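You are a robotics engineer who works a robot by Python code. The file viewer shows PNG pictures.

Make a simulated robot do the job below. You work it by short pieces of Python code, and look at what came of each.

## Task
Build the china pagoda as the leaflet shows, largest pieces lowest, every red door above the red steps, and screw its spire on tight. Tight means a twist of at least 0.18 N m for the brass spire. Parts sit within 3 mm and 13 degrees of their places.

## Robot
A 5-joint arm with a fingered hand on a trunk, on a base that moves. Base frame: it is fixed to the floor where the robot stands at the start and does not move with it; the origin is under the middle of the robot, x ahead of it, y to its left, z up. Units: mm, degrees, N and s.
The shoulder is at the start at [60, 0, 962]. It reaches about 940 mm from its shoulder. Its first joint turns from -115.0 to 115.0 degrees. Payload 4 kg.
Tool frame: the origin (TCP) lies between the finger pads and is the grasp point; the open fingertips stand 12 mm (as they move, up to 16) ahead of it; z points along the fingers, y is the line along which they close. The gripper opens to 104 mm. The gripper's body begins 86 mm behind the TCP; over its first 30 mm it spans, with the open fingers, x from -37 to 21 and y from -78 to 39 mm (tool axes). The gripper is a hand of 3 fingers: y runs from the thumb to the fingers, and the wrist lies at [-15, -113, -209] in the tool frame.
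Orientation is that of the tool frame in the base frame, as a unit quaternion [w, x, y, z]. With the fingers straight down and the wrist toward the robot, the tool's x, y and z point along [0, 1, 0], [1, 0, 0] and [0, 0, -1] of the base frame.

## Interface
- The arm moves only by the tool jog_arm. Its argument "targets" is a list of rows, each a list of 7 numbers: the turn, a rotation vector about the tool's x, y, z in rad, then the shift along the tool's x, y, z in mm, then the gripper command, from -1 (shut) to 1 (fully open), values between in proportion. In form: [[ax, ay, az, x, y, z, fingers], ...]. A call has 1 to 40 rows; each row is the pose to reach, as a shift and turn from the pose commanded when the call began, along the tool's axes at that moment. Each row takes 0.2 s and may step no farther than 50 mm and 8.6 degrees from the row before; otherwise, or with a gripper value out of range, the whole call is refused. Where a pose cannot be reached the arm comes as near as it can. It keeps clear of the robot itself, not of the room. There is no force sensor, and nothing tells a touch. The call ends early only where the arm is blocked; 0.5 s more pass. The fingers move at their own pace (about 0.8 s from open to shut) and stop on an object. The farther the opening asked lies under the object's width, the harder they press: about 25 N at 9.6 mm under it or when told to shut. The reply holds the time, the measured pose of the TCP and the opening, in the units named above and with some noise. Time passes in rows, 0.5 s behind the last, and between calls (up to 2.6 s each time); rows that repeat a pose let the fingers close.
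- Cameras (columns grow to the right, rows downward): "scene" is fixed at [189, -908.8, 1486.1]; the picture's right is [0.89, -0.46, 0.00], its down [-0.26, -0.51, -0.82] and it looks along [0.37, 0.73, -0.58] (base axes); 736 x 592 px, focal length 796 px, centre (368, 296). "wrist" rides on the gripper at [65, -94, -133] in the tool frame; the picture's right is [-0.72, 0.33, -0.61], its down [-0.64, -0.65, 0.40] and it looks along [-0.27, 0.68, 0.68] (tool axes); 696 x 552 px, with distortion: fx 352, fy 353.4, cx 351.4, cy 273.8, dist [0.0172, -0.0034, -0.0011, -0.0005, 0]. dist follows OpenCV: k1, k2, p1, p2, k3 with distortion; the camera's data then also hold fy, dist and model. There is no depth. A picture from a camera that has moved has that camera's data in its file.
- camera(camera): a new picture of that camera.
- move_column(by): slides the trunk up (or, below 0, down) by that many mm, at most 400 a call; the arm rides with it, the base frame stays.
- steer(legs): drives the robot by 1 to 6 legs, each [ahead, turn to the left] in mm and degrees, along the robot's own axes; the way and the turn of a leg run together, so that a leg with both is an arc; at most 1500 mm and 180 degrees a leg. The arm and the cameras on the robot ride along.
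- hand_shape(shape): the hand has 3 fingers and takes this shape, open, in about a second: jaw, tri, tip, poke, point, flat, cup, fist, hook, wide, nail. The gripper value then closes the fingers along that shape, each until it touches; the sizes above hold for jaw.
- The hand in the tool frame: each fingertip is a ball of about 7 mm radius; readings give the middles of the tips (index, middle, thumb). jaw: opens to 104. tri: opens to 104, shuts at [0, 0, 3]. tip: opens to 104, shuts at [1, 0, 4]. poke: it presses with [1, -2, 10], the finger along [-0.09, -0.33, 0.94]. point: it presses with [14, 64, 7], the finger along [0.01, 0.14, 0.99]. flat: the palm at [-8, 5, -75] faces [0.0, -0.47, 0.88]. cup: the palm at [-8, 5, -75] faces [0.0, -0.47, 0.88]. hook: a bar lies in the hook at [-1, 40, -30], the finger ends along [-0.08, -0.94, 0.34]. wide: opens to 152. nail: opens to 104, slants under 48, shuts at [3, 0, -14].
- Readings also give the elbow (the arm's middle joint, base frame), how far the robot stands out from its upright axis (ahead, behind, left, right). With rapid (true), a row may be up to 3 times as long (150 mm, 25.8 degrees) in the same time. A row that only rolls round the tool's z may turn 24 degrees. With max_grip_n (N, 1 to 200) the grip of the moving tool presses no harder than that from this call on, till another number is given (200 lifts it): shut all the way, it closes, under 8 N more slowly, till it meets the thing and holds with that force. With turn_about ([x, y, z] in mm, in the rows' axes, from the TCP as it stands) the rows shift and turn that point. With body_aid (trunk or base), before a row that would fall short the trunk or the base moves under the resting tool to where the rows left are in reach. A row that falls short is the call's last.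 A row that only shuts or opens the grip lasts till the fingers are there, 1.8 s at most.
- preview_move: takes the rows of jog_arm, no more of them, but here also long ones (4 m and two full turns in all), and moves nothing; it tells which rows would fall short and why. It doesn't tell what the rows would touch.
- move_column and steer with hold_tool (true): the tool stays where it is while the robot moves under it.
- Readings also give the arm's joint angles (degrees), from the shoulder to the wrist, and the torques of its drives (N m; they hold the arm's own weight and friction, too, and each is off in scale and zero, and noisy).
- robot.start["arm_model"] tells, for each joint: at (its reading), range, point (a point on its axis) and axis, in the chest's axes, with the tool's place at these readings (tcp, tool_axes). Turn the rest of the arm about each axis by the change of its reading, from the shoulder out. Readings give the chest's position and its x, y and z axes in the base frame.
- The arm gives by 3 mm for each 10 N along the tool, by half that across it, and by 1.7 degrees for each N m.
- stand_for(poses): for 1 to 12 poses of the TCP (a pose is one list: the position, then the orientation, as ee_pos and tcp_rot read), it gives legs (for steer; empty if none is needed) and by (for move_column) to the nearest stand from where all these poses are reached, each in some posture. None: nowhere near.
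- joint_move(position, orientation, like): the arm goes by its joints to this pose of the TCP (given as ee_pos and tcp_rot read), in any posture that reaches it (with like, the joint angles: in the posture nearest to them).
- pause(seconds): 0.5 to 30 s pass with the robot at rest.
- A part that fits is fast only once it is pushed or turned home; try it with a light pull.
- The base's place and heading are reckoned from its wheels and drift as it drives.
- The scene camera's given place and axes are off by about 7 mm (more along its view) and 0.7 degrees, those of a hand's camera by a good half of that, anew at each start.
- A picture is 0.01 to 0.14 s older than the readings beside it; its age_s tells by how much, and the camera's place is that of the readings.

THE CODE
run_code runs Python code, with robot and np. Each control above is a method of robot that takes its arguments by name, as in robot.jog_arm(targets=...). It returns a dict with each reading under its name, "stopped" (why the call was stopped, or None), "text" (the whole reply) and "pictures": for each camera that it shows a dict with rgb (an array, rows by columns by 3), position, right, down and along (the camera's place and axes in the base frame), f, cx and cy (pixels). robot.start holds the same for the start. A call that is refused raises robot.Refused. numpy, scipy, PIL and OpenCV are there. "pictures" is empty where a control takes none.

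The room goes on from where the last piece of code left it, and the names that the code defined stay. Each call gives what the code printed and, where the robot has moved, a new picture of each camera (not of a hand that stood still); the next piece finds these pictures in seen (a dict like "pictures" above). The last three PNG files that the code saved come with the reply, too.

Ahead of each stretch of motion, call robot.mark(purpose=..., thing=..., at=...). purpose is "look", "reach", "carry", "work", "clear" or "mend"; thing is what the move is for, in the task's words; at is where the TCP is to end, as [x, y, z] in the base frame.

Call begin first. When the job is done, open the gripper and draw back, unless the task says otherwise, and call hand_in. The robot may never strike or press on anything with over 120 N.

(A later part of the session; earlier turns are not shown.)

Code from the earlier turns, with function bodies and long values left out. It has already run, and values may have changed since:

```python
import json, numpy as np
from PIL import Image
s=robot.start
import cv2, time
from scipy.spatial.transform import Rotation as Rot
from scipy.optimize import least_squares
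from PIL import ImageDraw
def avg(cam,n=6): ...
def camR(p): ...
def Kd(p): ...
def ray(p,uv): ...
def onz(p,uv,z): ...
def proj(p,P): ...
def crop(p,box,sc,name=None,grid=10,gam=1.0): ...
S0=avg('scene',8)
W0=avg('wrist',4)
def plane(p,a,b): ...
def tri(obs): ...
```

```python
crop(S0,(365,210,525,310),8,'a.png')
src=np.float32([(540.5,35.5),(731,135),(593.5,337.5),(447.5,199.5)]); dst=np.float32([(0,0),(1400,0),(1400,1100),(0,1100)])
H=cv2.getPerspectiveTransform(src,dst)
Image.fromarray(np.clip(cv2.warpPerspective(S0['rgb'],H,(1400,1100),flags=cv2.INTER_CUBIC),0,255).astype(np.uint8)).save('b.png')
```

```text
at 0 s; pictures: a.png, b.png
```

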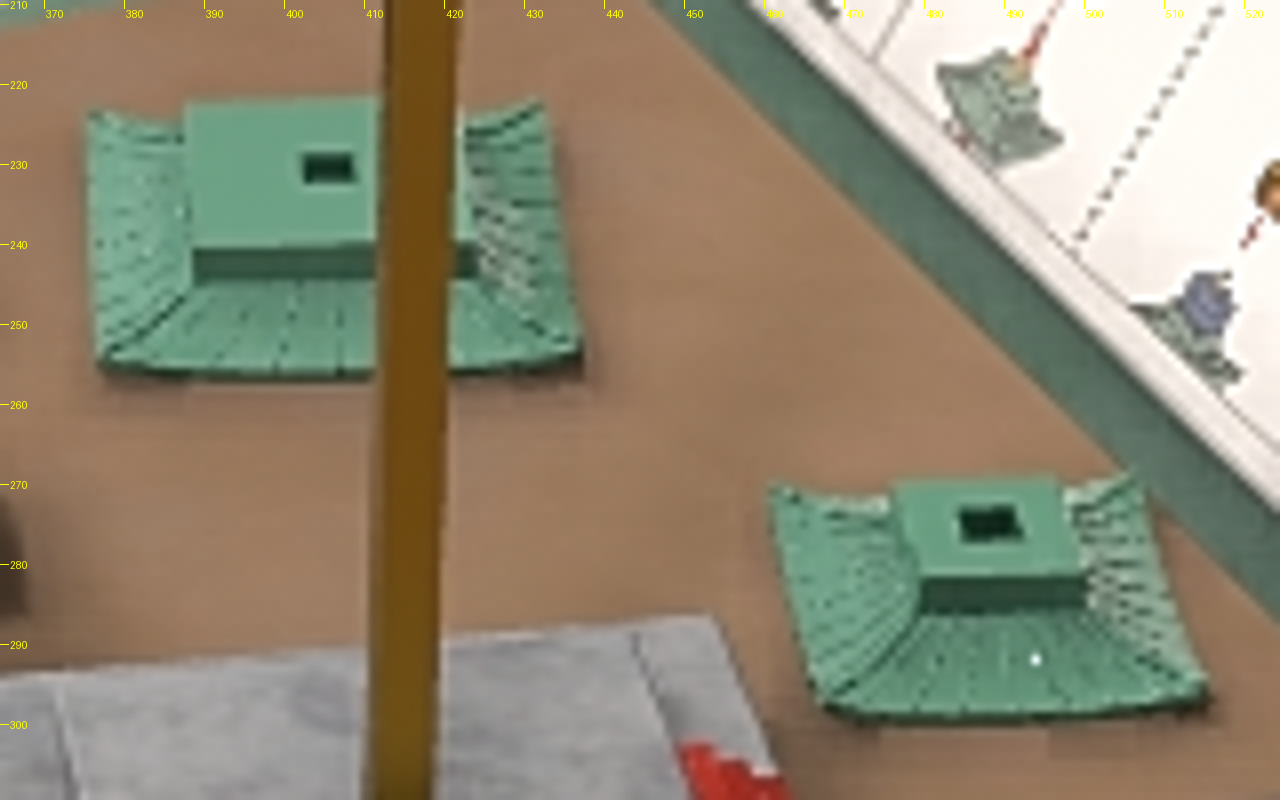

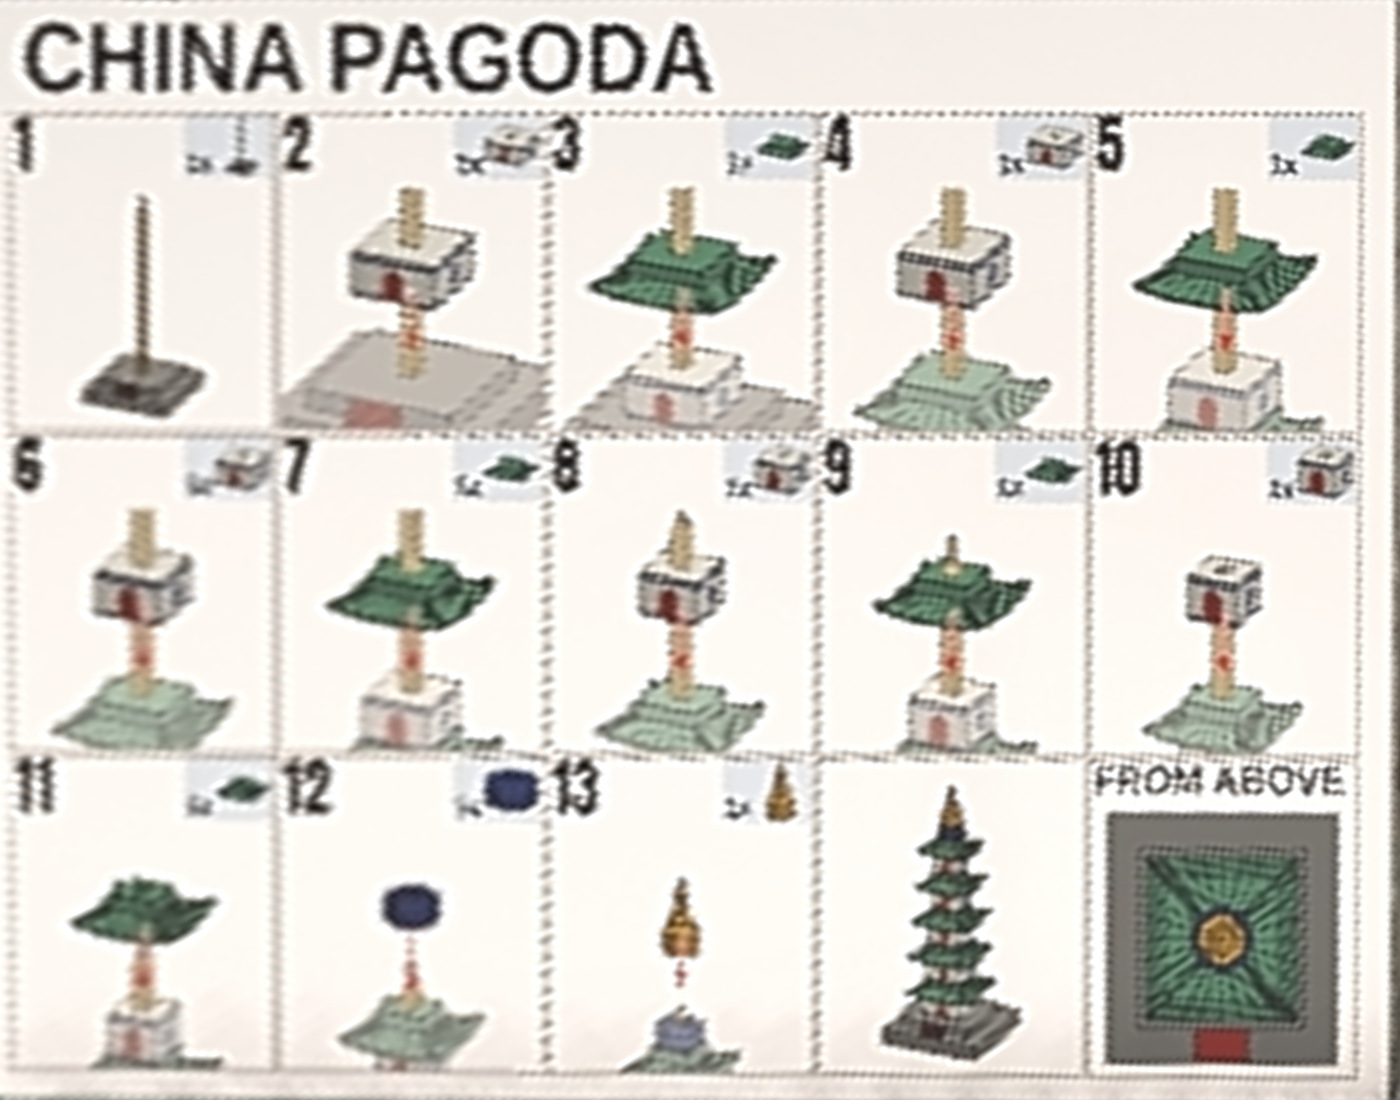

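```python
def sq(cx,cy,yaw,w,z):
    a=np.radians(yaw); R=np.array([[np.cos(a),-np.sin(a)],[np.sin(a),np.cos(a)]])
    q=np.array([[-1,1],[1,1],[1,-1],[-1,-1]])*w/2@R.T+[cx,cy]
    return np.c_[q,np.full(4,z)]
# corners order in scene: far-left, far-right, near-right, near-left
SC={
'base':dict(top=[(355,294.5),(453.5,286.3),(478.5,348.3),(368.3,359.8)],bot=[None,None,(477.8,359.8),(369,370.8)]),
'S1':dict(top=[(288.3,335.7),(330.3,322.5),(350,348),(306.8,362.3)],bot=[None,None,(350.5,363.7),(307.5,377.7)]),
'S2':dict(top=[(319,257.7),(353.5,252.7),(362.3,272.3),(326.3,277.7)],bot=[None,None,(362.3,286),(327.3,291.5)]),
'S3':dict(top=[(545.7,338.5),(581,334.3),(595.3,357),(559.3,362.2)],bot=[None,None,(592.5,373),(557,377.7)]),
'S4':dict(top=[(517.3,310.5),(547.3,307.3),(558,325.8),(527.3,329.2)],bot=[None,None,None,(525.5,344.6)]),
'S5':dict(top=[(589.3,375.3),(618.3,373.8),(628,393.2),(599,395.2)],bot=[None,None,(624,410),(595.3,411.5)]),
}
RF={
'Ra':dict(top=[(372.3,417),(410.8,406),(425.5,435.5),(384.3,444.7)],eave=[(351,415.7),(421,400.3),(447.7,452),(372.5,469.5)]),
'Rb':dict(top=[(387.5,222),(421,221),(424.3,239.7),(388.5,240.5)],eave=[(375.5,223),(432.3,222),(437.5,253.5),(376.7,255)]),
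'Rc':dict(top=[(280.3,306.8),(304.5,300.3),(314.7,314.7),(289.8,321.3)],eave=[(262.7,310.3),(313,296.5),None,(281.5,341.7)]),
'Rd':dict(top=[(272,233.5),(298.3,241),(283,254.7),(259.5,247.5)],eave=[None,(315.7,245.3),(287.5,271),(242.7,257.7)]),
'Re':dict(top=[(475.8,269.5),(496.5,269),(500.5,281),(479.3,281.5)],eave=[(460.5,269.7),(506.5,268),(515.7,296),(467,297.5)]),
}
ZT=825
def fitbox(p,top,bot,zt):
    c=onz(p,[t for t in top if t],zt+20).mean(0)
    def f(x):
        T=proj(p,sq(*x[:4],zt+x[4])); B=proj(p,sq(*x[:4],zt))
        return np.concatenate([T[i]-top[i] for i in range(4) if top[i]]+[B[i]-bot[i] for i in range(4) if bot[i]])
    r=least_squares(f,[c[0],c[1],-15,50,25]); return r.x,np.abs(r.fun).max()
def fitroof(p,top,eave,zt,he=6):
    c=onz(p,[t for t in top if t],zt+20).mean(0)
    def f(x):
        T=proj(p,sq(*x[:4],zt+x[4])); B=proj(p,sq(*x[:3],x[5],zt+he))
        return np.concatenate([T[i]-top[i] for i in range(4) if top[i]]+[B[i]-eave[i] for i in range(4) if eave[i]])
    r=least_squares(f,[c[0],c[1],-15,40,25,70]); return r.x,np.abs(r.fun).max()
for k,v in SC.items(): print(k,*fitbox(S0,v['top'],v['bot'],ZT))
for k,v in RF.items(): print(k,*fitroof(S0,v['top'],v['eave'],ZT))
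print('upper plinth',onz(S0,[(371,295),(443.7,288.5),(460.3,333.3),(382,340.3)],ZT+26))
print('rod foot',onz(S0,[(414,313)],ZT+26))
for z in (1060,1070,1080,1090,1100): print(z,onz(S0,[(419,122.5),(419.3,133),(419.5,139)],z).ravel())
print('spire',onz(S0,[(325.3,233.5)],ZT),'ring',onz(S0,[(343,241.3)],ZT+14))
print('mat',onz(S0,[(222,244),(361,519),(436,198),(650,411)],ZT))
print('leaflet',onz(S0,[(447.5,199.5),(593.5,337.5)],ZT-4), onz(S0,[(540.5,35.5),(731,135)],1040))
print('bin',onz(S0,[(390,500),(705,397)],880))
for k,c in {'Ra':[(392.3,422.5),(401.3,420.7),(404.3,427.3),(395,429.3)],'S5':[(603,381),(612,380.7),(614.5,387),(605.5,387.3)]}.items():
    q=onz(S0,c,ZT+24); print(k,np.linalg.norm(q-np.roll(q,1,0),axis=1))
```

```text
base [ 634.19 -179.96  -19.12  142.     18.78] 0.7837497013209713
S1 [ 499.06 -171.15   -0.13   59.87   25.54] 0.22531196848336776
S2 [602.17 -19.98 -12.53  53.19  24.67] 0.4108782463277407
S3 [ 776.96 -328.46  -16.86   47.51   25.63] 0.42656117719315034
S4 [ 778.35 -258.75  -17.83   41.92   25.78] 0.24242218746871913
S5 [ 772.4  -404.95  -22.53   35.33   26.47] 0.270270178519354
Ra [ 519.62 -343.26  -10.27   48.     18.4    87.7 ] 1.3203025069918795
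Rb [740.16  29.69 -25.97  55.4   19.37  94.32] 0.8690543978802907
Rc [504.5  -88.06  -1.8   36.07  18.84  76.22] 0.4246698456688023
Rd [546.47  84.05 -53.67  44.12  19.45  81.6 ] 1.8013548885442106
Re [ 784.69 -134.79  -24.61   30.82   18.78   70.24] 0.6616583148668269
upper plinth [[ 605.94 -110.19  851.  ]
 [ 703.73 -142.88  851.  ]
 [ 669.04 -239.72  851.  ]
 [ 571.98 -206.02  851.  ]]
rod foot [[ 637.86 -173.83  851.  ]]
1060 [ 711.12  -46.44 1060.    694.13  -76.31 1060.    684.84  -92.69 1060.  ]
1070 [ 698.87  -66.68 1070.    682.27  -95.84 1070.    673.21 -111.85 1070.  ]
1080 [ 686.62  -86.92 1080.    670.42 -115.38 1080.    661.57 -131.   1080.  ]
1090 [ 674.36 -107.16 1090.    658.56 -134.92 1090.    649.93 -150.15 1090.  ]
1100 [ 662.11 -127.4  1100.    646.71 -154.46 1100.    638.3  -169.3  1100.  ]
spire [[637.01 109.69 825.  ]] ring [[642.1   53.91 839.  ]]
mat [[ 477.89  155.33  825.  ]
 [ 429.01 -428.14  825.  ]
 [ 858.96  130.75  825.  ]
 [ 808.18 -443.74  825.  ]]
leaflet [[ 878.01  123.11  821.  ]
 [ 846.26 -298.26  821.  ]] [[1129.77  233.84 1040.  ]
 [1091.12 -237.4  1040.  ]]
bin [[ 444.32 -460.65  880.  ]
 [ 827.44 -493.62  880.  ]]
Ra [11.13 10.68 10.95 11.  ]
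S5 [11.31 10.99 11.32 10.88]
at 0 s; pictures: none, as the robot has not moved
```

```python
for r in W0['reads']:
    p=r['pictures']['wrist']; print(np.array2string(p['position'],precision=3),np.array2string(p['right'],precision=5),np.array2string(p['along'],precision=5),p['age_s'])
print(W0['reads'][0].keys())
AM=robot.start['arm_model']
JI=[0,1,3,5,6]
q0=np.array(AM['at'])[JI]; JP=np.array(AM['point'])[JI]; JA=np.array(AM['axis'])[JI]; JA/=np.linalg.norm(JA,axis=1)[:,None]
JR=np.array(AM['range'])[JI]
def ortho(R):
    u,s_,vt=np.linalg.svd(R); return u@vt
def TT(R,p):
    T=np.eye(4); T[:3,:3]=R; T[:3,3]=p; return T
T0=TT(ortho(np.array(AM['tool_axes']).T),AM['tcp'])
def fk(q,links=False):
    T=np.eye(4); L=[]
    for i in range(5):
        L.append(T[:3,:3]@JP[i]+T[:3,3])
        R=Rot.from_rotvec(JA[i]*np.radians(q[i]-q0[i])).as_matrix()
        T=T@TT(R,JP[i]-R@JP[i])
    return (T@T0,np.array(L)) if links else T@T0
inv=np.linalg.inv
def qT(pos,quat):
    w,x,y,z=quat; return TT(Rot.from_quat([x,y,z,w]).as_matrix(),pos)
WT=(inv(T0)@np.r_[JP[3],1])[:3]; RA=T0[:3,:3].T@JA[4]
print('wrist in tool',WT,'roll axis',np.array2string(RA,precision=4), 'roll pt',(inv(T0)@np.r_[JP[4],1])[:3])
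Tt=qT(s['ee_pos'],s['tcp_rot']); pw=s['pictures']['wrist']
Xn=inv(Tt)@TT(camR(pw),pw['position']); print(np.array2string(Xn,precision=4))
tips=np.array(s['fingertips']); uv=proj(W0,tips@Tt[:3,:3].T+Tt[:3,3]); print(uv)
im=crop(W0,(240,200,480,520),4,grid=20); d=ImageDraw.Draw(im)
for (u,v),t in zip(uv,tips):
    rr=7*352/np.linalg.norm(t-Xn[:3,3])*4; X,Y=(u-240+.5)*4,(v-200+.5)*4; d.ellipse([X-rr,Y-rr,X+rr,Y+rr],outline=(255,0,0))
im.save('a.png')
r=robot.preview_move(targets=[[0,0,0,0,0,-200,1]]); print(r)
r=robot.preview_move(targets=[[0,0,0.02,0,0,-20,1],[0,0,0.04,0,0,-20,1],[0,0,0.08,0,0,-20,1],[0,0,0.16,0,0,-20,1]]); print(r)
```

```text
[ 328.8 -463.  1152.6] [-0.5533 -0.5648  0.6122] [-0.0006 -0.7348 -0.6783] 0.032
[ 328.8 -463.  1152.6] [-0.5533 -0.5648  0.6122] [-0.0006 -0.7348 -0.6783] 0.032
[ 328.8 -463.  1152.6] [-0.5533 -0.5648  0.6122] [-0.0006 -0.7348 -0.6783] 0.032
[ 328.8 -463.  1152.6] [-0.5533 -0.5648  0.6122] [-0.0006 -0.7348 -0.6783] 0.032
dict_keys(['stopped', 'text', 'taken', 'pictures'])
wrist in tool [ -15.08 -113.5  -209.16] roll axis [0.     0.6018 0.7986] roll pt [ -15.12  -71.4  -153.25]
[[  -0.7184   -0.641    -0.2703   65.7406]
 [   0.3254   -0.6531    0.6838  -94.1404]
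 [  -0.6148    0.4033    0.6778 -132.4123]
 [   0.        0.        0.        1.    ]]
[[367.21 263.35]
 [385.45 282.02]
 [288.77 468.68]]
{'stopped': None, 'text': 'every row is in reach\nfingertips at the last pose, as now bent (base frame): [[329.0, -626.0, 1216.0], [314.0, -633.0, 1215.0], [281.0, -520.0, 1217.0]]', 'every row is in reach': '', 'fingertips at the last pose, as now bent (base frame)': [[329.0, -626.0, 1216.0], [314.0, -633.0, 1215.0], [281.0, -520.0, 1217.0]], 'pictures': {}}
{'stopped': None, 'text': "would fall short: row 3, 4 (row 3: the arm can't take that pose from this posture; short by 1.0 mm and 3.0 degrees; no clear posture reaches the last pose from here; it does with the base 100.0 mm ahead and 0.0 to the left; with body_aid the robot looks for a place from which the rows are in reach)\nfingertips at the last pose, as now bent (base frame): [[321.0, -630.0, 1036.0], [304.0, -634.0, 1035.0], [290.0, -517.0, 1037.0]]", 'would fall short': "row 3, 4 (row 3: the arm can't take that pose from this posture; short by 1.0 mm and 3.0 degrees; no clear posture reaches the last pose from here; it does with the base 100.0 mm ahead and 0.0 to the left; with body_aid the robot looks for a place from which the rows are in reach)", 'fingertips at the last pose, as now bent (base frame)': [[321.0, -630.0, 1036.0], [304.0, -634.0, 1035.0], [290.0, -517.0, 1037.0]], 'pictures': {}}
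at 0 s; pictures: scene, wrist, a.png
```

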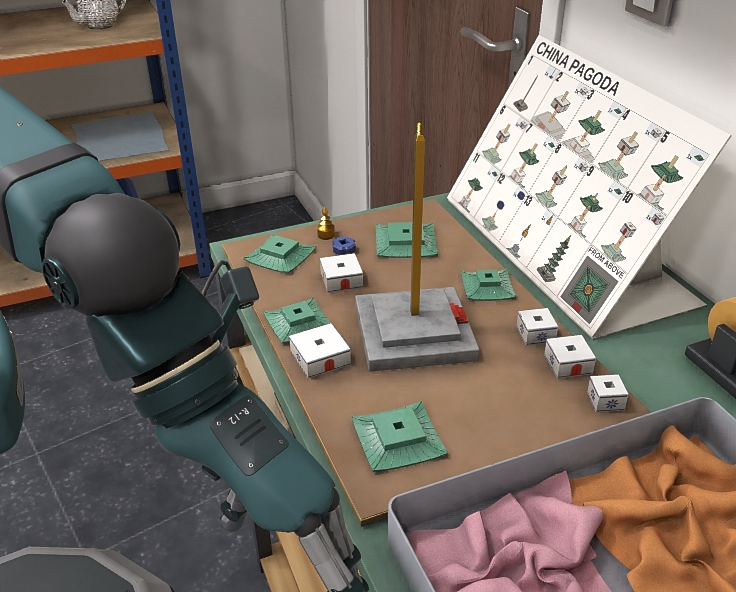

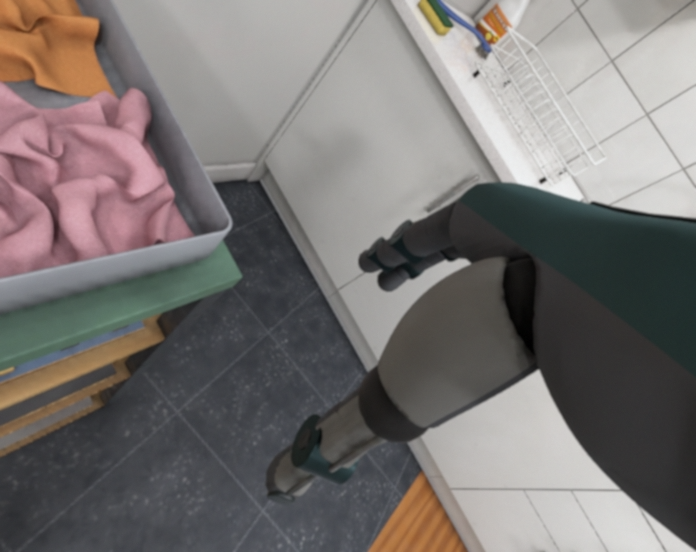

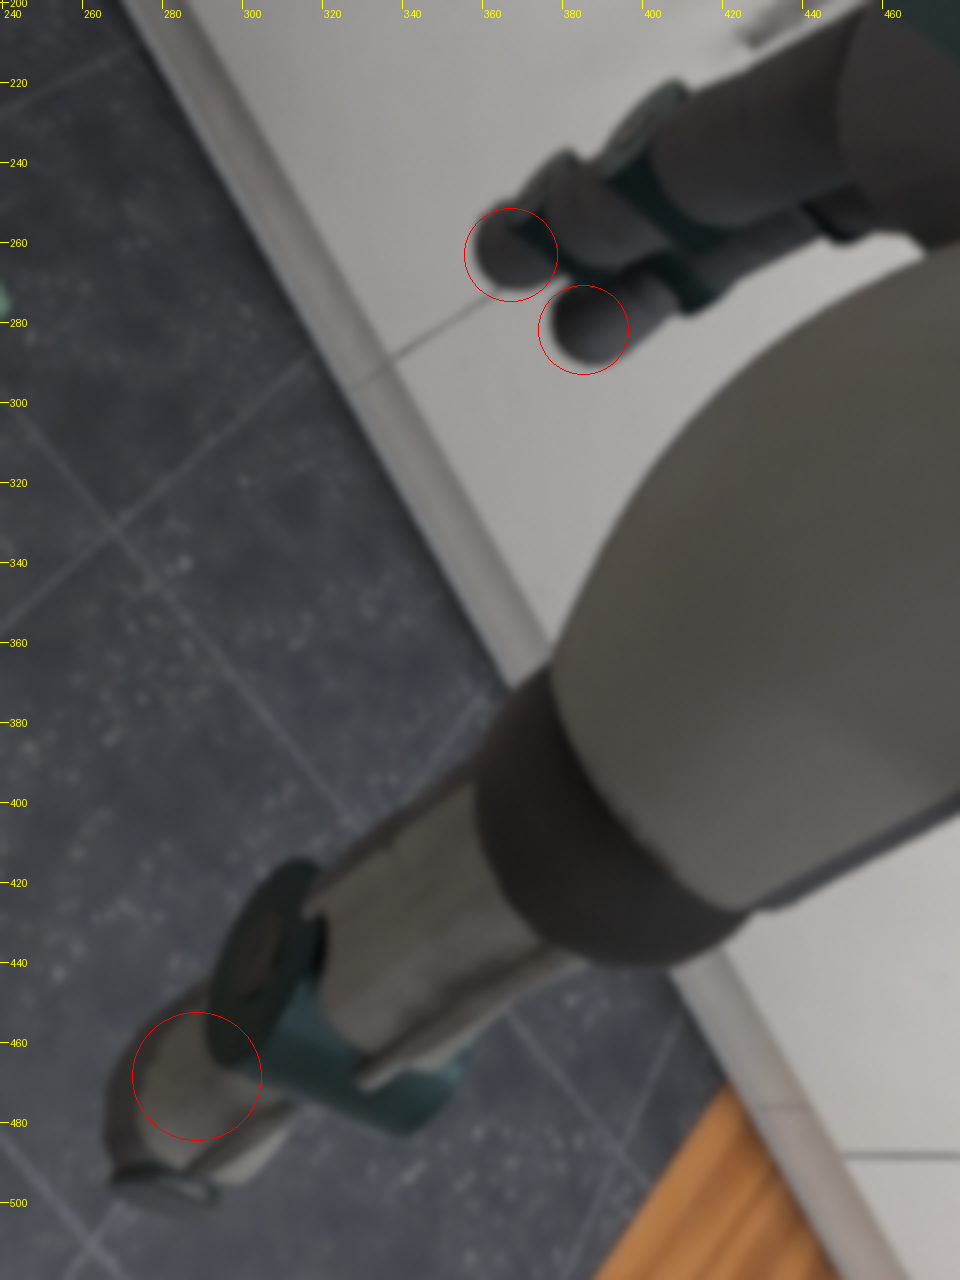

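```python
from scipy.interpolate import CubicSpline, PchipInterpolator
from scipy.optimize import brentq
def Rz(a): return Rot.from_euler('z',a,degrees=True).as_matrix()
def Ry(a): return Rot.from_euler('y',a,degrees=True).as_matrix()
def Rx(a): return Rot.from_euler('x',a,degrees=True).as_matrix()
RA=RA/np.linalg.norm(RA)
Rf=np.array([RA,[1,0,0],np.cross(RA,[1,0,0])]); Rf=ortho(Rf)   # tool -> roll frame
SH=np.array([60.,0.1])
def pose5(v):
    # v=(x,y,z,pitch,roll) in the robot's floor frame
    R0=Ry(v[3])@Rx(v[4])@Rf; w=R0@WT; d=np.array(v[:2])-SH
    A=np.degrees(np.arctan2(d[1],d[0])-np.arcsin(-w[1]/np.linalg.norm(d)))
    return TT(Rz(A)@R0,v[:3])
def pr_of_u(u):
    u=np.array(u,float); u/=np.linalg.norm(u); a=Rf@u
    return np.degrees(np.arcsin(-a[0])),np.degrees(np.arctan2(a[1],a[2]))
def ua(al): return np.array([np.sin(np.radians(al)),0,-np.cos(np.radians(al))])
def v_of(T):
    w=T[:3,:3]@WT+T[:3,3]; A=np.degrees(np.arctan2(w[1]-SH[1],w[0]-SH[0]))
    M=Rz(-A)@T[:3,:3]@Rf.T
    ph=np.degrees(np.arctan2(-M[2,0],M[0,0])); N=Ry(-ph)@M
    return np.r_[T[:3,3],ph,np.degrees(np.arctan2(N[2,1],N[1,1]))]
def azim(T):
    w=T[:3,:3]@WT+T[:3,3]; return np.degrees(np.arctan2(w[1]-SH[1],w[0]-SH[0]))
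def ikq(T,cz,qi=None):
    Tc=T.copy(); Tc[2,3]-=cz
    def f(q):
        F=fk(q); return np.r_[F[:3,3]-Tc[:3,3],200*Rot.from_matrix(F[:3,:3].T@Tc[:3,:3]).as_rotvec()]
    r=least_squares(f,[-azim(T),25,80,30,v_of(T)[4]] if qi is None else qi); return r.x,np.abs(r.fun).max()
ST={}
LOG=[]
def upd(r):
    if 'chest position' not in r: return
    c=np.array(r['chest position']); ax=np.array(r['chest axes'])
    ST['hd']=np.degrees(np.arctan2(ax[0][1],ax[0][0])); ST['B']=TT(Rz(ST['hd']),[c[0],c[1],0]); ST['cz']=c[2]
    ST['To']=qT(r['ee_pos'],r['tcp_rot']); ST['T']=inv(ST['B'])@ST['To']; ST['q']=np.array(r['joint angles'])[JI]; ST['r']=r
    LOG.append({k:v for k,v in r.items() if k!='pictures'})
upd(s); ST['cmd']=T0.copy(); ST['cmd'][2,3]+=ST['cz']; ST['g']=1.0
ST['D']=np.eye(4)      # odometry -> world
def BW(): return ST['D']@ST['B']
def w2r(p): return (inv(BW())@np.r_[p[:3],1])[:3]
def r2w(p): return (BW()@np.r_[p[:3],1])[:3]
def r2o(p): return (ST['B']@np.r_[p[:3],1])[:3]
def rows_of(Ts,gs):
    Ci=inv(ST['cmd']); out=[]
    for T,g in zip(Ts,gs):
        M=Ci@T; out.append([float(a) for a in np.r_[Rot.from_matrix(M[:3,:3]).as_rotvec(),M[:3,3],np.clip(g,-1,1)]])
    return out
def path(ways,vmax=40,wmax=7,g=None,gspan=(0,1),acc=2.0):
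    W=np.array([v_of(ST['cmd'])]+[np.array(w,float) for w in ways])
    dist=np.r_[0,np.cumsum(np.maximum(np.linalg.norm(np.diff(W[:,:3],axis=0),axis=1)/vmax,np.abs(np.diff(W[:,3:],axis=0)).max(1)/wmax)+1e-6)]
    sp=PchipInterpolator(dist,W) if len(W)>2 else (lambda t: W[0]+np.outer(t,W[1]-W[0])/dist[-1])
    tt=np.linspace(0,dist[-1],300); V=sp(tt); P=[pose5(v) for v in V]
    ds=[max(np.linalg.norm(b[:3,3]-a[:3,3])/vmax,np.degrees(Rot.from_matrix(a[:3,:3].T@b[:3,:3]).magnitude())/wmax)+1e-9 for a,b in zip(P,P[1:])]
    S=np.r_[0,np.cumsum(ds)]; n=max(1,int(np.ceil(S[-1]+min(acc,S[-1]))))
    k=np.arange(1,n+1); wv=np.minimum(1,np.minimum(k,n+1-k)/(acc+1)); fr=np.cumsum(wv)/wv.sum()
    Ts=[pose5(v) for v in sp(np.interp(fr*S[-1],S,tt))]
    g1=ST['g'] if g is None else g
    gs=[ST['g']+(g1-ST['g'])*np.clip(((i+1)/n-gspan[0])/(gspan[1]-gspan[0]),0,1) for i in range(n)]
    return Ts,gs
def report(r):
    T=ST['T']; e=inv(ST['cmd'])@T
    print('t',r.get('t'),'stop',r['stopped'],'tcpW',r2w(T[:3,3]),'err',T[:3,3]-ST['cmd'][:3,3],np.degrees(Rot.from_matrix(e[:3,:3]).as_rotvec()),'w',r['width'],'q',ST['q'],'cz',ST['cz'])
def run(Ts,gs,check=True,**kw):
    for i in range(0,len(Ts),40):
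        rows=rows_of(Ts[i:i+40],gs[i:i+40])
        if check:
            pv=robot.preview_move(targets=rows)
            if 'every row is in reach' not in pv: print('PREVIEW',pv['text']); raise RuntimeError('unreachable')
        r=robot.jog_arm(targets=rows,**kw); upd(r)
        ST['cmd']=Ts[i:i+40][-1]; ST['g']=gs[i:i+40][-1]; report(r)
        if r['stopped']: print(r['text']); raise RuntimeError('stopped')
    return r
def mark(purpose,thing,pr): robot.mark(purpose=purpose,thing=thing,at=[float(a) for a in np.round(r2o(pr),1)])
print(v_of(ST['cmd']),pr_of_u(ua(0)),pr_of_u(ua(40)),np.abs(pose5(v_of(ST['cmd']))-ST['cmd']).max())
a=np.radians(-68); tgt=np.r_[SH+540*np.array([np.cos(a),np.sin(a)]),1185,pr_of_u(ua(12))]
print(ikq(pose5(tgt),ST['cz']))
Ts,gs=path([tgt],g=0.55)
robot.mark(purpose='reach',thing='largest storey',at=[499,-171,843])
r=run(Ts,gs); print(r['text'])
```

```text
[ 302.8  -574.3  1019.4    52.99    0.23] (np.float64(53.00067586340458), np.float64(0.0005999494176261266)) (np.float64(37.719092326644265), np.float64(54.35196203843157)) 7.207071415415859e-05
(array([70.76,  5.46, 75.89, 60.03, 19.45]), np.float64(0.0091844154941723))
t 1.9 stop None tcpW [ 262.8 -499.6 1187.7] err [0.61 1.28 2.7 ] [-0.06  0.17  0.01] w 80.4 q [70.6  5.4 75.7 60.2 19.6] cz 961.8
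t: 1.9
ee_pos: [262.8, -499.6, 1187.7]
tcp_rot: [-0.003, 0.994, 0.033, 0.106]
width: 80.4
shape: jaw
fingertips: [[6.4, 44.9, 4.9], [-10.5, 46.5, 4.0], [0.1, -41.7, 4.5]]
joint angles: [70.6, 5.4, 0.0, 75.7, 0.0, 60.2, 19.6]
joint torques: [0.42, -11.28, 1.49, -7.69, -0.13, -0.57, -0.01]
elbow: [83.8, -65.9, 1296.9]
joints allow a turn about the tool's z of: [0.0, 0.0]
trunk travel left (down, up): [-475.0, 515.0]
robot x, y, heading: [-3.4, 1.6, 0.3]
stands out: [305.0, 286.0, 326.0, 574.0]
chest position: [-0.1, -0.3, 961.8]
chest axes: [[1.0, 0.0, 0.0], [0.0, 1.0, 0.0001], [0.0, -0.0001, 1.0]]
at 2 s; pictures: scene, wrist
```

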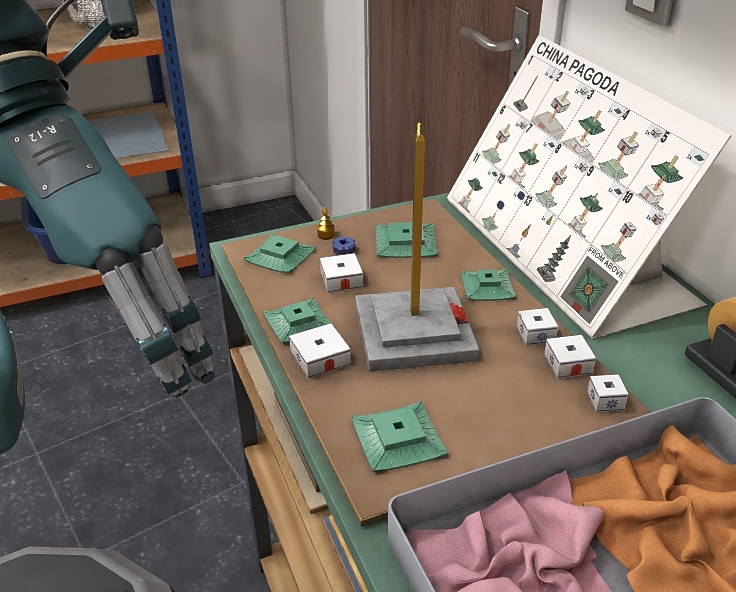

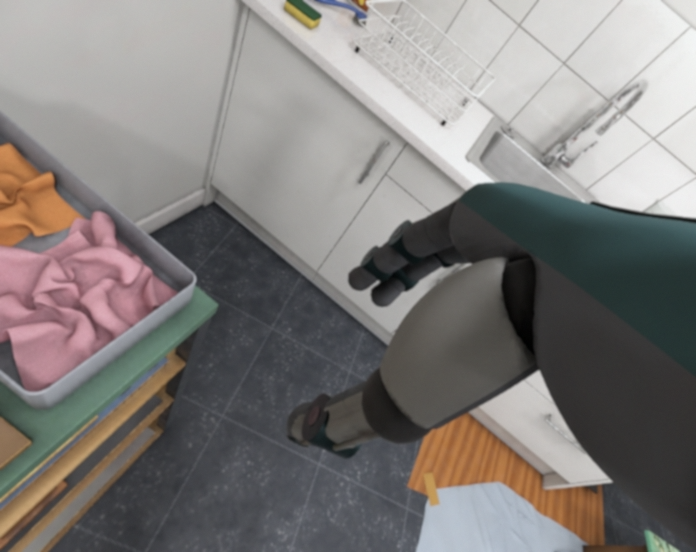

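```python
W1=avg('wrist',3); W1['T']=ST['To'].copy(); W0['T']=Tt
S1_=avg('scene',6)
print(tri([(W0,(242,276)),(W1,(218,305.5))]))
print(tri([(S0,(361,519)),(W1,(31,440))]))
print(np.array2string(inv(ST['To'])@TT(camR(W1),W1['position']),precision=4))
crop(W1,(0,260,240,520),4,'a.png',grid=20)
crop(S1_,(190,220,420,592),3,'b.png',grid=20,gam=0.7)
```

```text
(array([ 383.98, -652.44,  856.31]), [array([0.6, 1.1]), array([-0.7, -0.6])])
(array([ 431.32, -426.57,  823.04]), [array([ 1.3, -0.7]), array([1.2, 1. ])])
[[  -0.719    -0.6412   -0.2682   64.5268]
 [   0.3262   -0.6521    0.6844  -94.6267]
 [  -0.6137    0.4046    0.678  -131.9589]
 [   0.        0.        0.        1.    ]]
at 2 s; pictures: a.png, b.png
```

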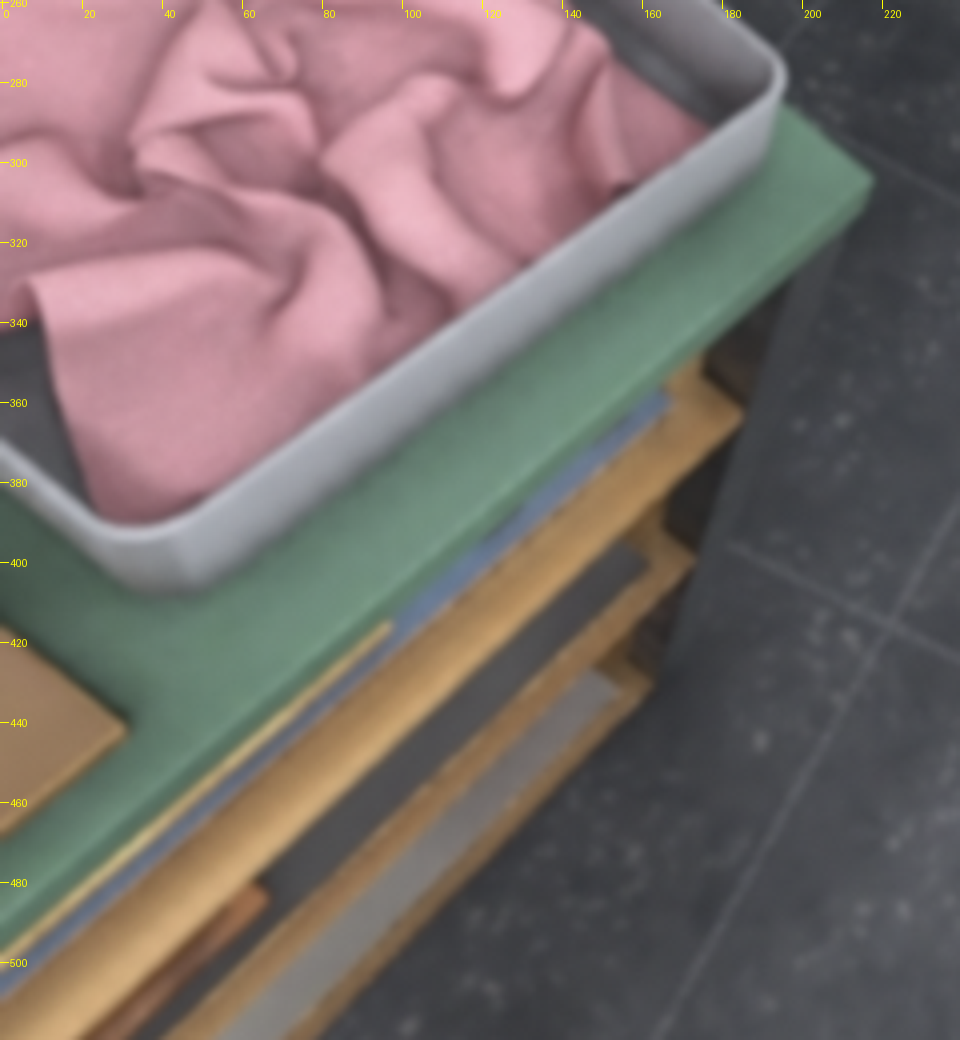

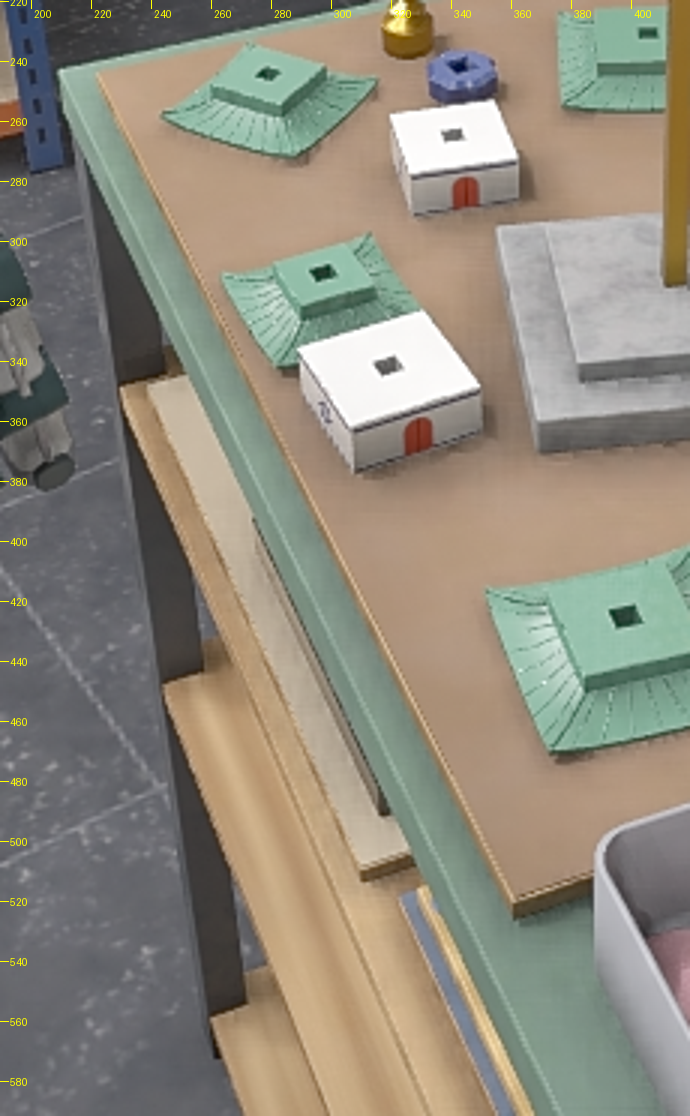

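```python
def wrap(a): return (a+180)%360-180
def base_now():
    B=BW(); return np.array([B[0,3],B[1,3],np.degrees(np.arctan2(B[1,0],B[0,0]))])
def leg_apply(b,L,th):
    c=L if abs(th)<1e-6 else L*np.sin(np.radians(th/2))/np.radians(th/2)
    a=np.radians(b[2]+th/2); return np.array([b[0]+c*np.cos(a),b[1]+c*np.sin(a),b[2]+th])
def legs_turn_arc(b,t,back=False):
    d=np.array(t[:2])-b[:2]; a=np.degrees(np.arctan2(d[1],d[0]))+(180 if back else 0)
    th=2*wrap(t[2]-a); c=np.linalg.norm(d)*(-1 if back else 1)
    L=c if abs(th)<1e-6 else c*np.radians(th/2)/np.sin(np.radians(th/2))
    return [[0,float(wrap(t[2]-th-b[2]))],[float(L),float(th)]]
def drive(legs):
    b=base_now()
    for L,th in legs: b=leg_apply(b,L,th)
    r=robot.steer(legs=[[float(a),float(c)] for a,c in legs]); upd(r); print('aim',b,'odo',base_now(),'stop',r['stopped']); report(r); return r
legs=legs_turn_arc(base_now(),[42,290,59]); print(legs)
r=drive(legs); print(r['text'])
```

```text
[[0, 104.4967126075556], [301.18769461625914, -45.496712607555594]]
aim [ 42. 290.  59.] odo [ 22.4  286.2   61.76] stop None
t 8.8 stop None tcpW [ 586.6  281.5 1184.8] err [ 0.56  1.33 -0.2 ] [-0.09  0.23 -0.06] w 80.5 q [70.7  5.4 75.9 60.  19.5] cz 962.7
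t: 8.8
ee_pos: [586.6, 281.5, 1184.8]
tcp_rot: [-0.057, 0.836, 0.539, 0.09]
width: 80.5
shape: jaw
fingertips: [[5.9, 47.3, 4.1], [-11.5, 47.4, 3.7], [-0.5, -47.7, 3.4]]
joint angles: [70.7, 5.4, 0.0, 75.9, 0.0, 60.0, 19.5]
joint torques: [-0.14, -11.71, 1.58, -7.71, -0.2, -0.68, 0.03]
elbow: [117.6, 325.9, 1294.1]
trunk travel left (down, up): [-475.0, 515.0]
robot x, y, heading: [24.3, 290.7, 61.8]
stands out: [304.0, 286.0, 326.0, 574.0]
chest position: [22.4, 286.2, 962.7]
chest axes: [[0.4732, 0.8809, 0.0002], [-0.8809, 0.4732, -0.0001], [-0.0002, -0.0001, 1.0]]
at 9 s; pictures: scene, wrist
```

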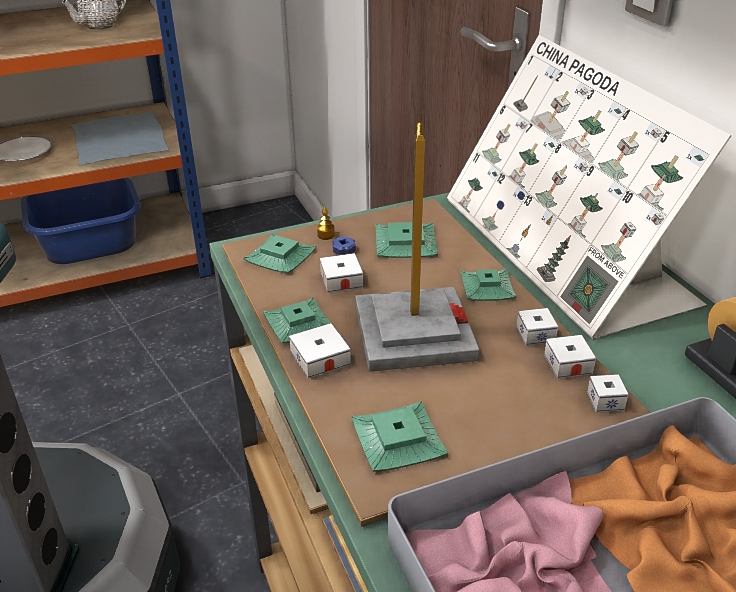

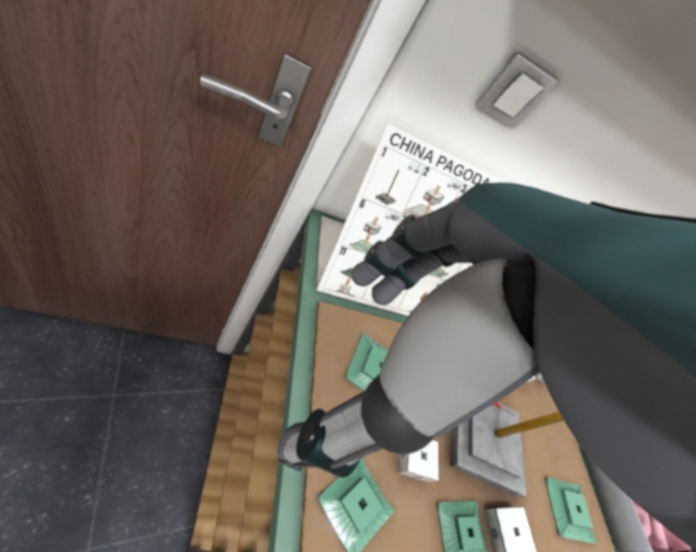

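```python
OBJ={}
for k,v in SC.items():
    x,_=fitbox(S0,v['top'],v['bot'],ZT); OBJ[k]=dict(kind='box',x=x[0],y=x[1],yaw=x[2],w=x[3],h=x[4],z=ZT)
for k,n in zip(['Rb','Ra','Rd','Rc','Re'],['R1','R2','R3','R4','R5']):
    x,_=fitroof(S0,RF[k]['top'],RF[k]['eave'],ZT); OBJ[n]=dict(kind='roof',x=x[0],y=x[1],yaw=x[2],w=x[3],h=x[4],we=x[5],z=ZT)
XM=[Xn,inv(W1['T'])@TT(camR(W1),W1['position'])]
def snap(n=3,scene=False):
    p=avg('wrist',n); To=ST['To'].copy()
    Pc=TT(camR(p),p['position']); XM.append(inv(To)@Pc)
    p['Tr']=ST['T'].copy(); p['Pc_r']=inv(ST['B'])@Pc; p['B']=ST['B'].copy(); p['q']=ST['q'].copy(); p['cz']=ST['cz']; p['tips']=np.array(ST['r']['fingertips']); p['cmd']=ST['cmd'].copy()
    del p['reads']; return p
def meanT(Ts):
    return TT(ortho(np.mean([T[:3,:3] for T in Ts],0)),np.mean([T[:3,3] for T in Ts],0))
def setcam(p,P):
    q=dict(p); q['position']=P[:3,3]; q['right'],q['down'],q['along']=P[:3,0],P[:3,1],P[:3,2]; return q
def wire(o):
    L=[]
    def loop(Q): L.extend([(Q[i],Q[(i+1)%len(Q)]) for i in range(len(Q))])
    T=sq(o['x'],o['y'],o['yaw'],o['w'],o['z']+o['h']); loop(T); loop(sq(o['x'],o['y'],o['yaw'],11,o['z']+o['h']))
    if o['kind']=='box':
        B=sq(o['x'],o['y'],o['yaw'],o['w'],o['z']); loop(B); L.extend(zip(T,B))
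    else: loop(sq(o['x'],o['y'],o['yaw'],o['we'],o['z']+6))
    return L
def overlay(p,box,sc,name,L,gam=1.0,grid=20):
    im=crop(p,box,sc,grid=grid,gam=gam); d=ImageDraw.Draw(im)
    for a,b in L:
        P=np.linspace(a,b,5)
        if (((P-p['position'])@camR(p))[:,2]<20).any(): continue
        uv=(proj(p,P)-box[:2]+.5)*sc; d.line([tuple(u) for u in uv],fill=(255,0,0))
    im.save(name)
def allwire(): return sum([wire(o) for o in OBJ.values()],[])
W2=snap()
overlay(W2,(290,300,620,552),4,'a.png',allwire())
```

```text
at 9 s; pictures: a.png
```

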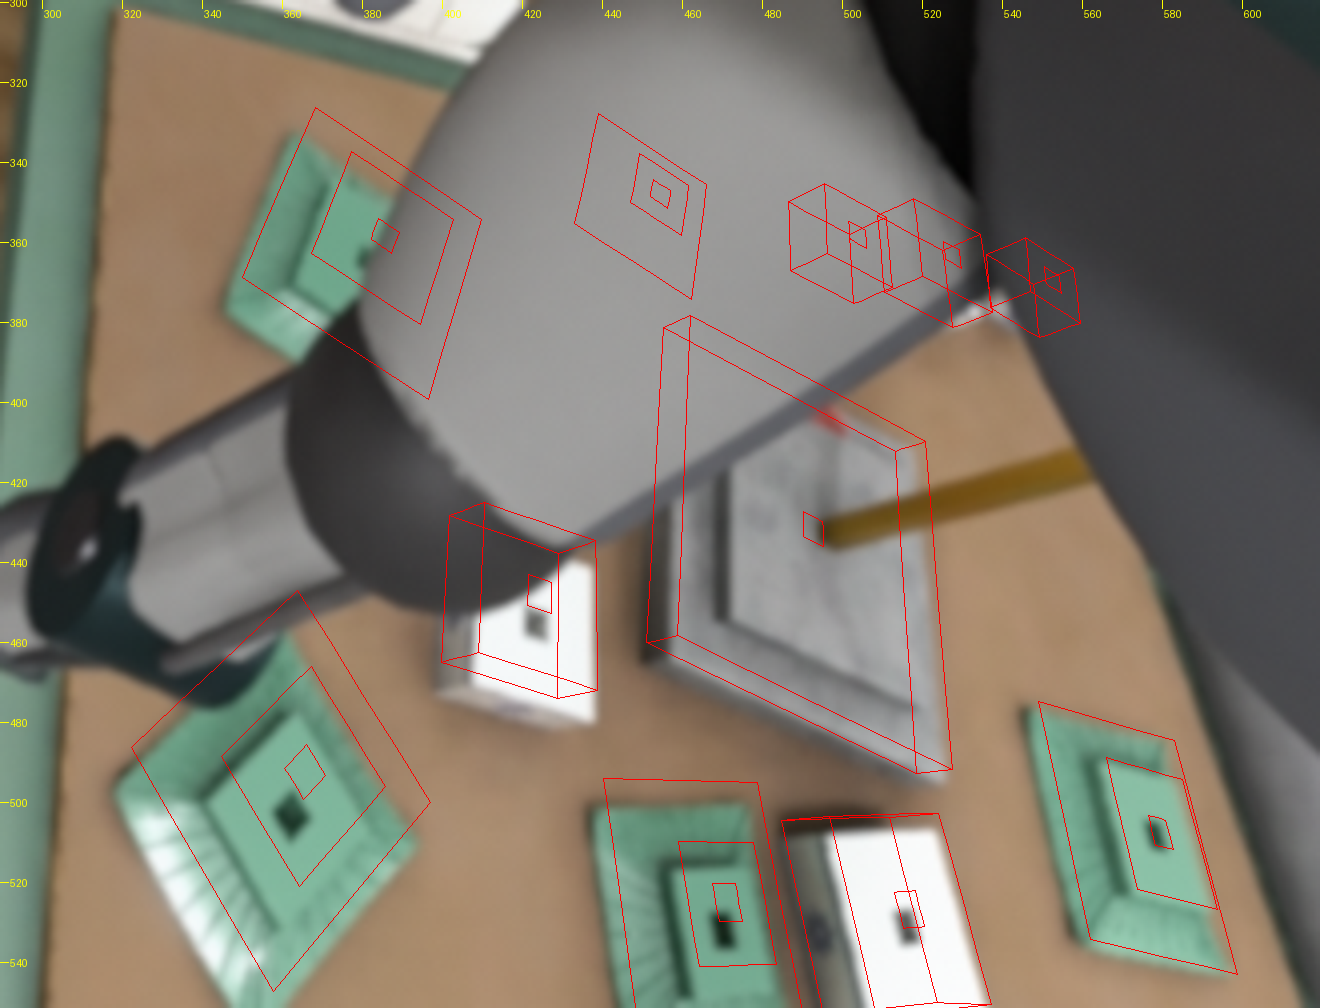

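```python
def planar(x,y,a): return TT(Rz(a),[x,y,0])
def hole(k): o=OBJ[k]; return np.array([o['x'],o['y'],o['z']+o['h']])
def fit_base(p,pts,freez=False):
    def f(x):
        P=planar(*x[:3])@p['Pc_r']
        if freez: P=P.copy(); P[2,3]+=x[3]
        return (proj(setcam(p,P),[a for a,b in pts])-[b for a,b in pts]).ravel()
    r=least_squares(f,np.r_[base_now(),0] if freez else base_now()); return r.x,r.fun
pts=[(hole('R3'),(362.3,503.3)),(hole('R4'),(470.5,531.7)),(hole('S1'),(516,531)),(hole('R2'),(579,507.5)),(hole('S2'),(423.3,455.5))]
print(fit_base(W2,pts,True)); x,f=fit_base(W2,pts); print(x,f)
ST['D']=planar(*x)@inv(ST['B'])
def alpha_for(pr,psi_r,lo=-75,hi=75):
    def f(al):
        R=pose5(np.r_[pr,pr_of_u(ua(al))])[:3,:3]; return wrap(np.degrees(np.arctan2(R[1,1],R[0,1]))-psi_r)
    return brentq(f,lo,hi)
pr=w2r([499,-171,842]); al=alpha_for(pr,-90.1-base_now()[2]); T=pose5(np.r_[pr,pr_of_u(ua(al))]); print(al,azim(T),azim(T)+base_now()[2],ikq(T,ST['cz']))
```

```text
(array([ 40.4 , 294.57,  60.15,  -1.46]), array([ 0.74,  0.34,  0.27, -0.02,  0.49,  0.2 , -0.43,  0.35, -1.25, -0.87]))
[ 40.24 295.54  60.17] [ 1.02  0.3   0.19 -0.07  0.3   0.19 -0.73  0.45 -1.17 -0.71]
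34.03262057468871 -113.67030606615339 -53.497642378432616 (array([113.67,  33.94,  99.48,  -1.97,  48.29]), np.float64(0.0009528449469675597))
at 9 s; pictures: none, as the robot has not moved
```

```python
def vw(pw,al): return np.r_[w2r(pw),pr_of_u(ua(al))]
drive([[0,-6]])
Ts,gs=path([vw([540,20,1085],22)]); run(Ts,gs); W3=snap()
Ts,gs=path([vw([505,-130,985],32),vw([499,-171,925],34)]); run(Ts,gs); W4=snap()
overlay(W3,(0,0,696,552),2,'a.png',allwire(),grid=50)
overlay(W4,(0,0,696,552),2,'b.png',allwire(),grid=50)
```

```text
aim [ 40.24 295.54  54.17] odo [ 40.35 295.74  53.97] stop None
t 9.8 stop None tcpW [ 597.53  215.11 1185.5 ] err [0.22 2.54 0.5 ] [-0.04  0.13 -0.05] w 80.5 q [70.7  5.3 75.9 60.  19.5] cz 962.7
t 11.9 stop None tcpW [ 536.82   20.21 1085.9 ] err [-2.18  2.68  0.9 ] [ 0.07 -0.04 -0.07] w 80.5 q [92.3  4.6 95.  38.2 33.8] cz 962.7
t 14.1 stop None tcpW [ 499.56 -169.63  926.4 ] err [1.55 0.54 1.4 ] [ 0.11 -0.03 -0.1 ] w 80.5 q [107.6  25.3  97.5   8.6  48.1] cz 962.7
at 14 s; pictures: scene, wrist, a.png, b.png
```

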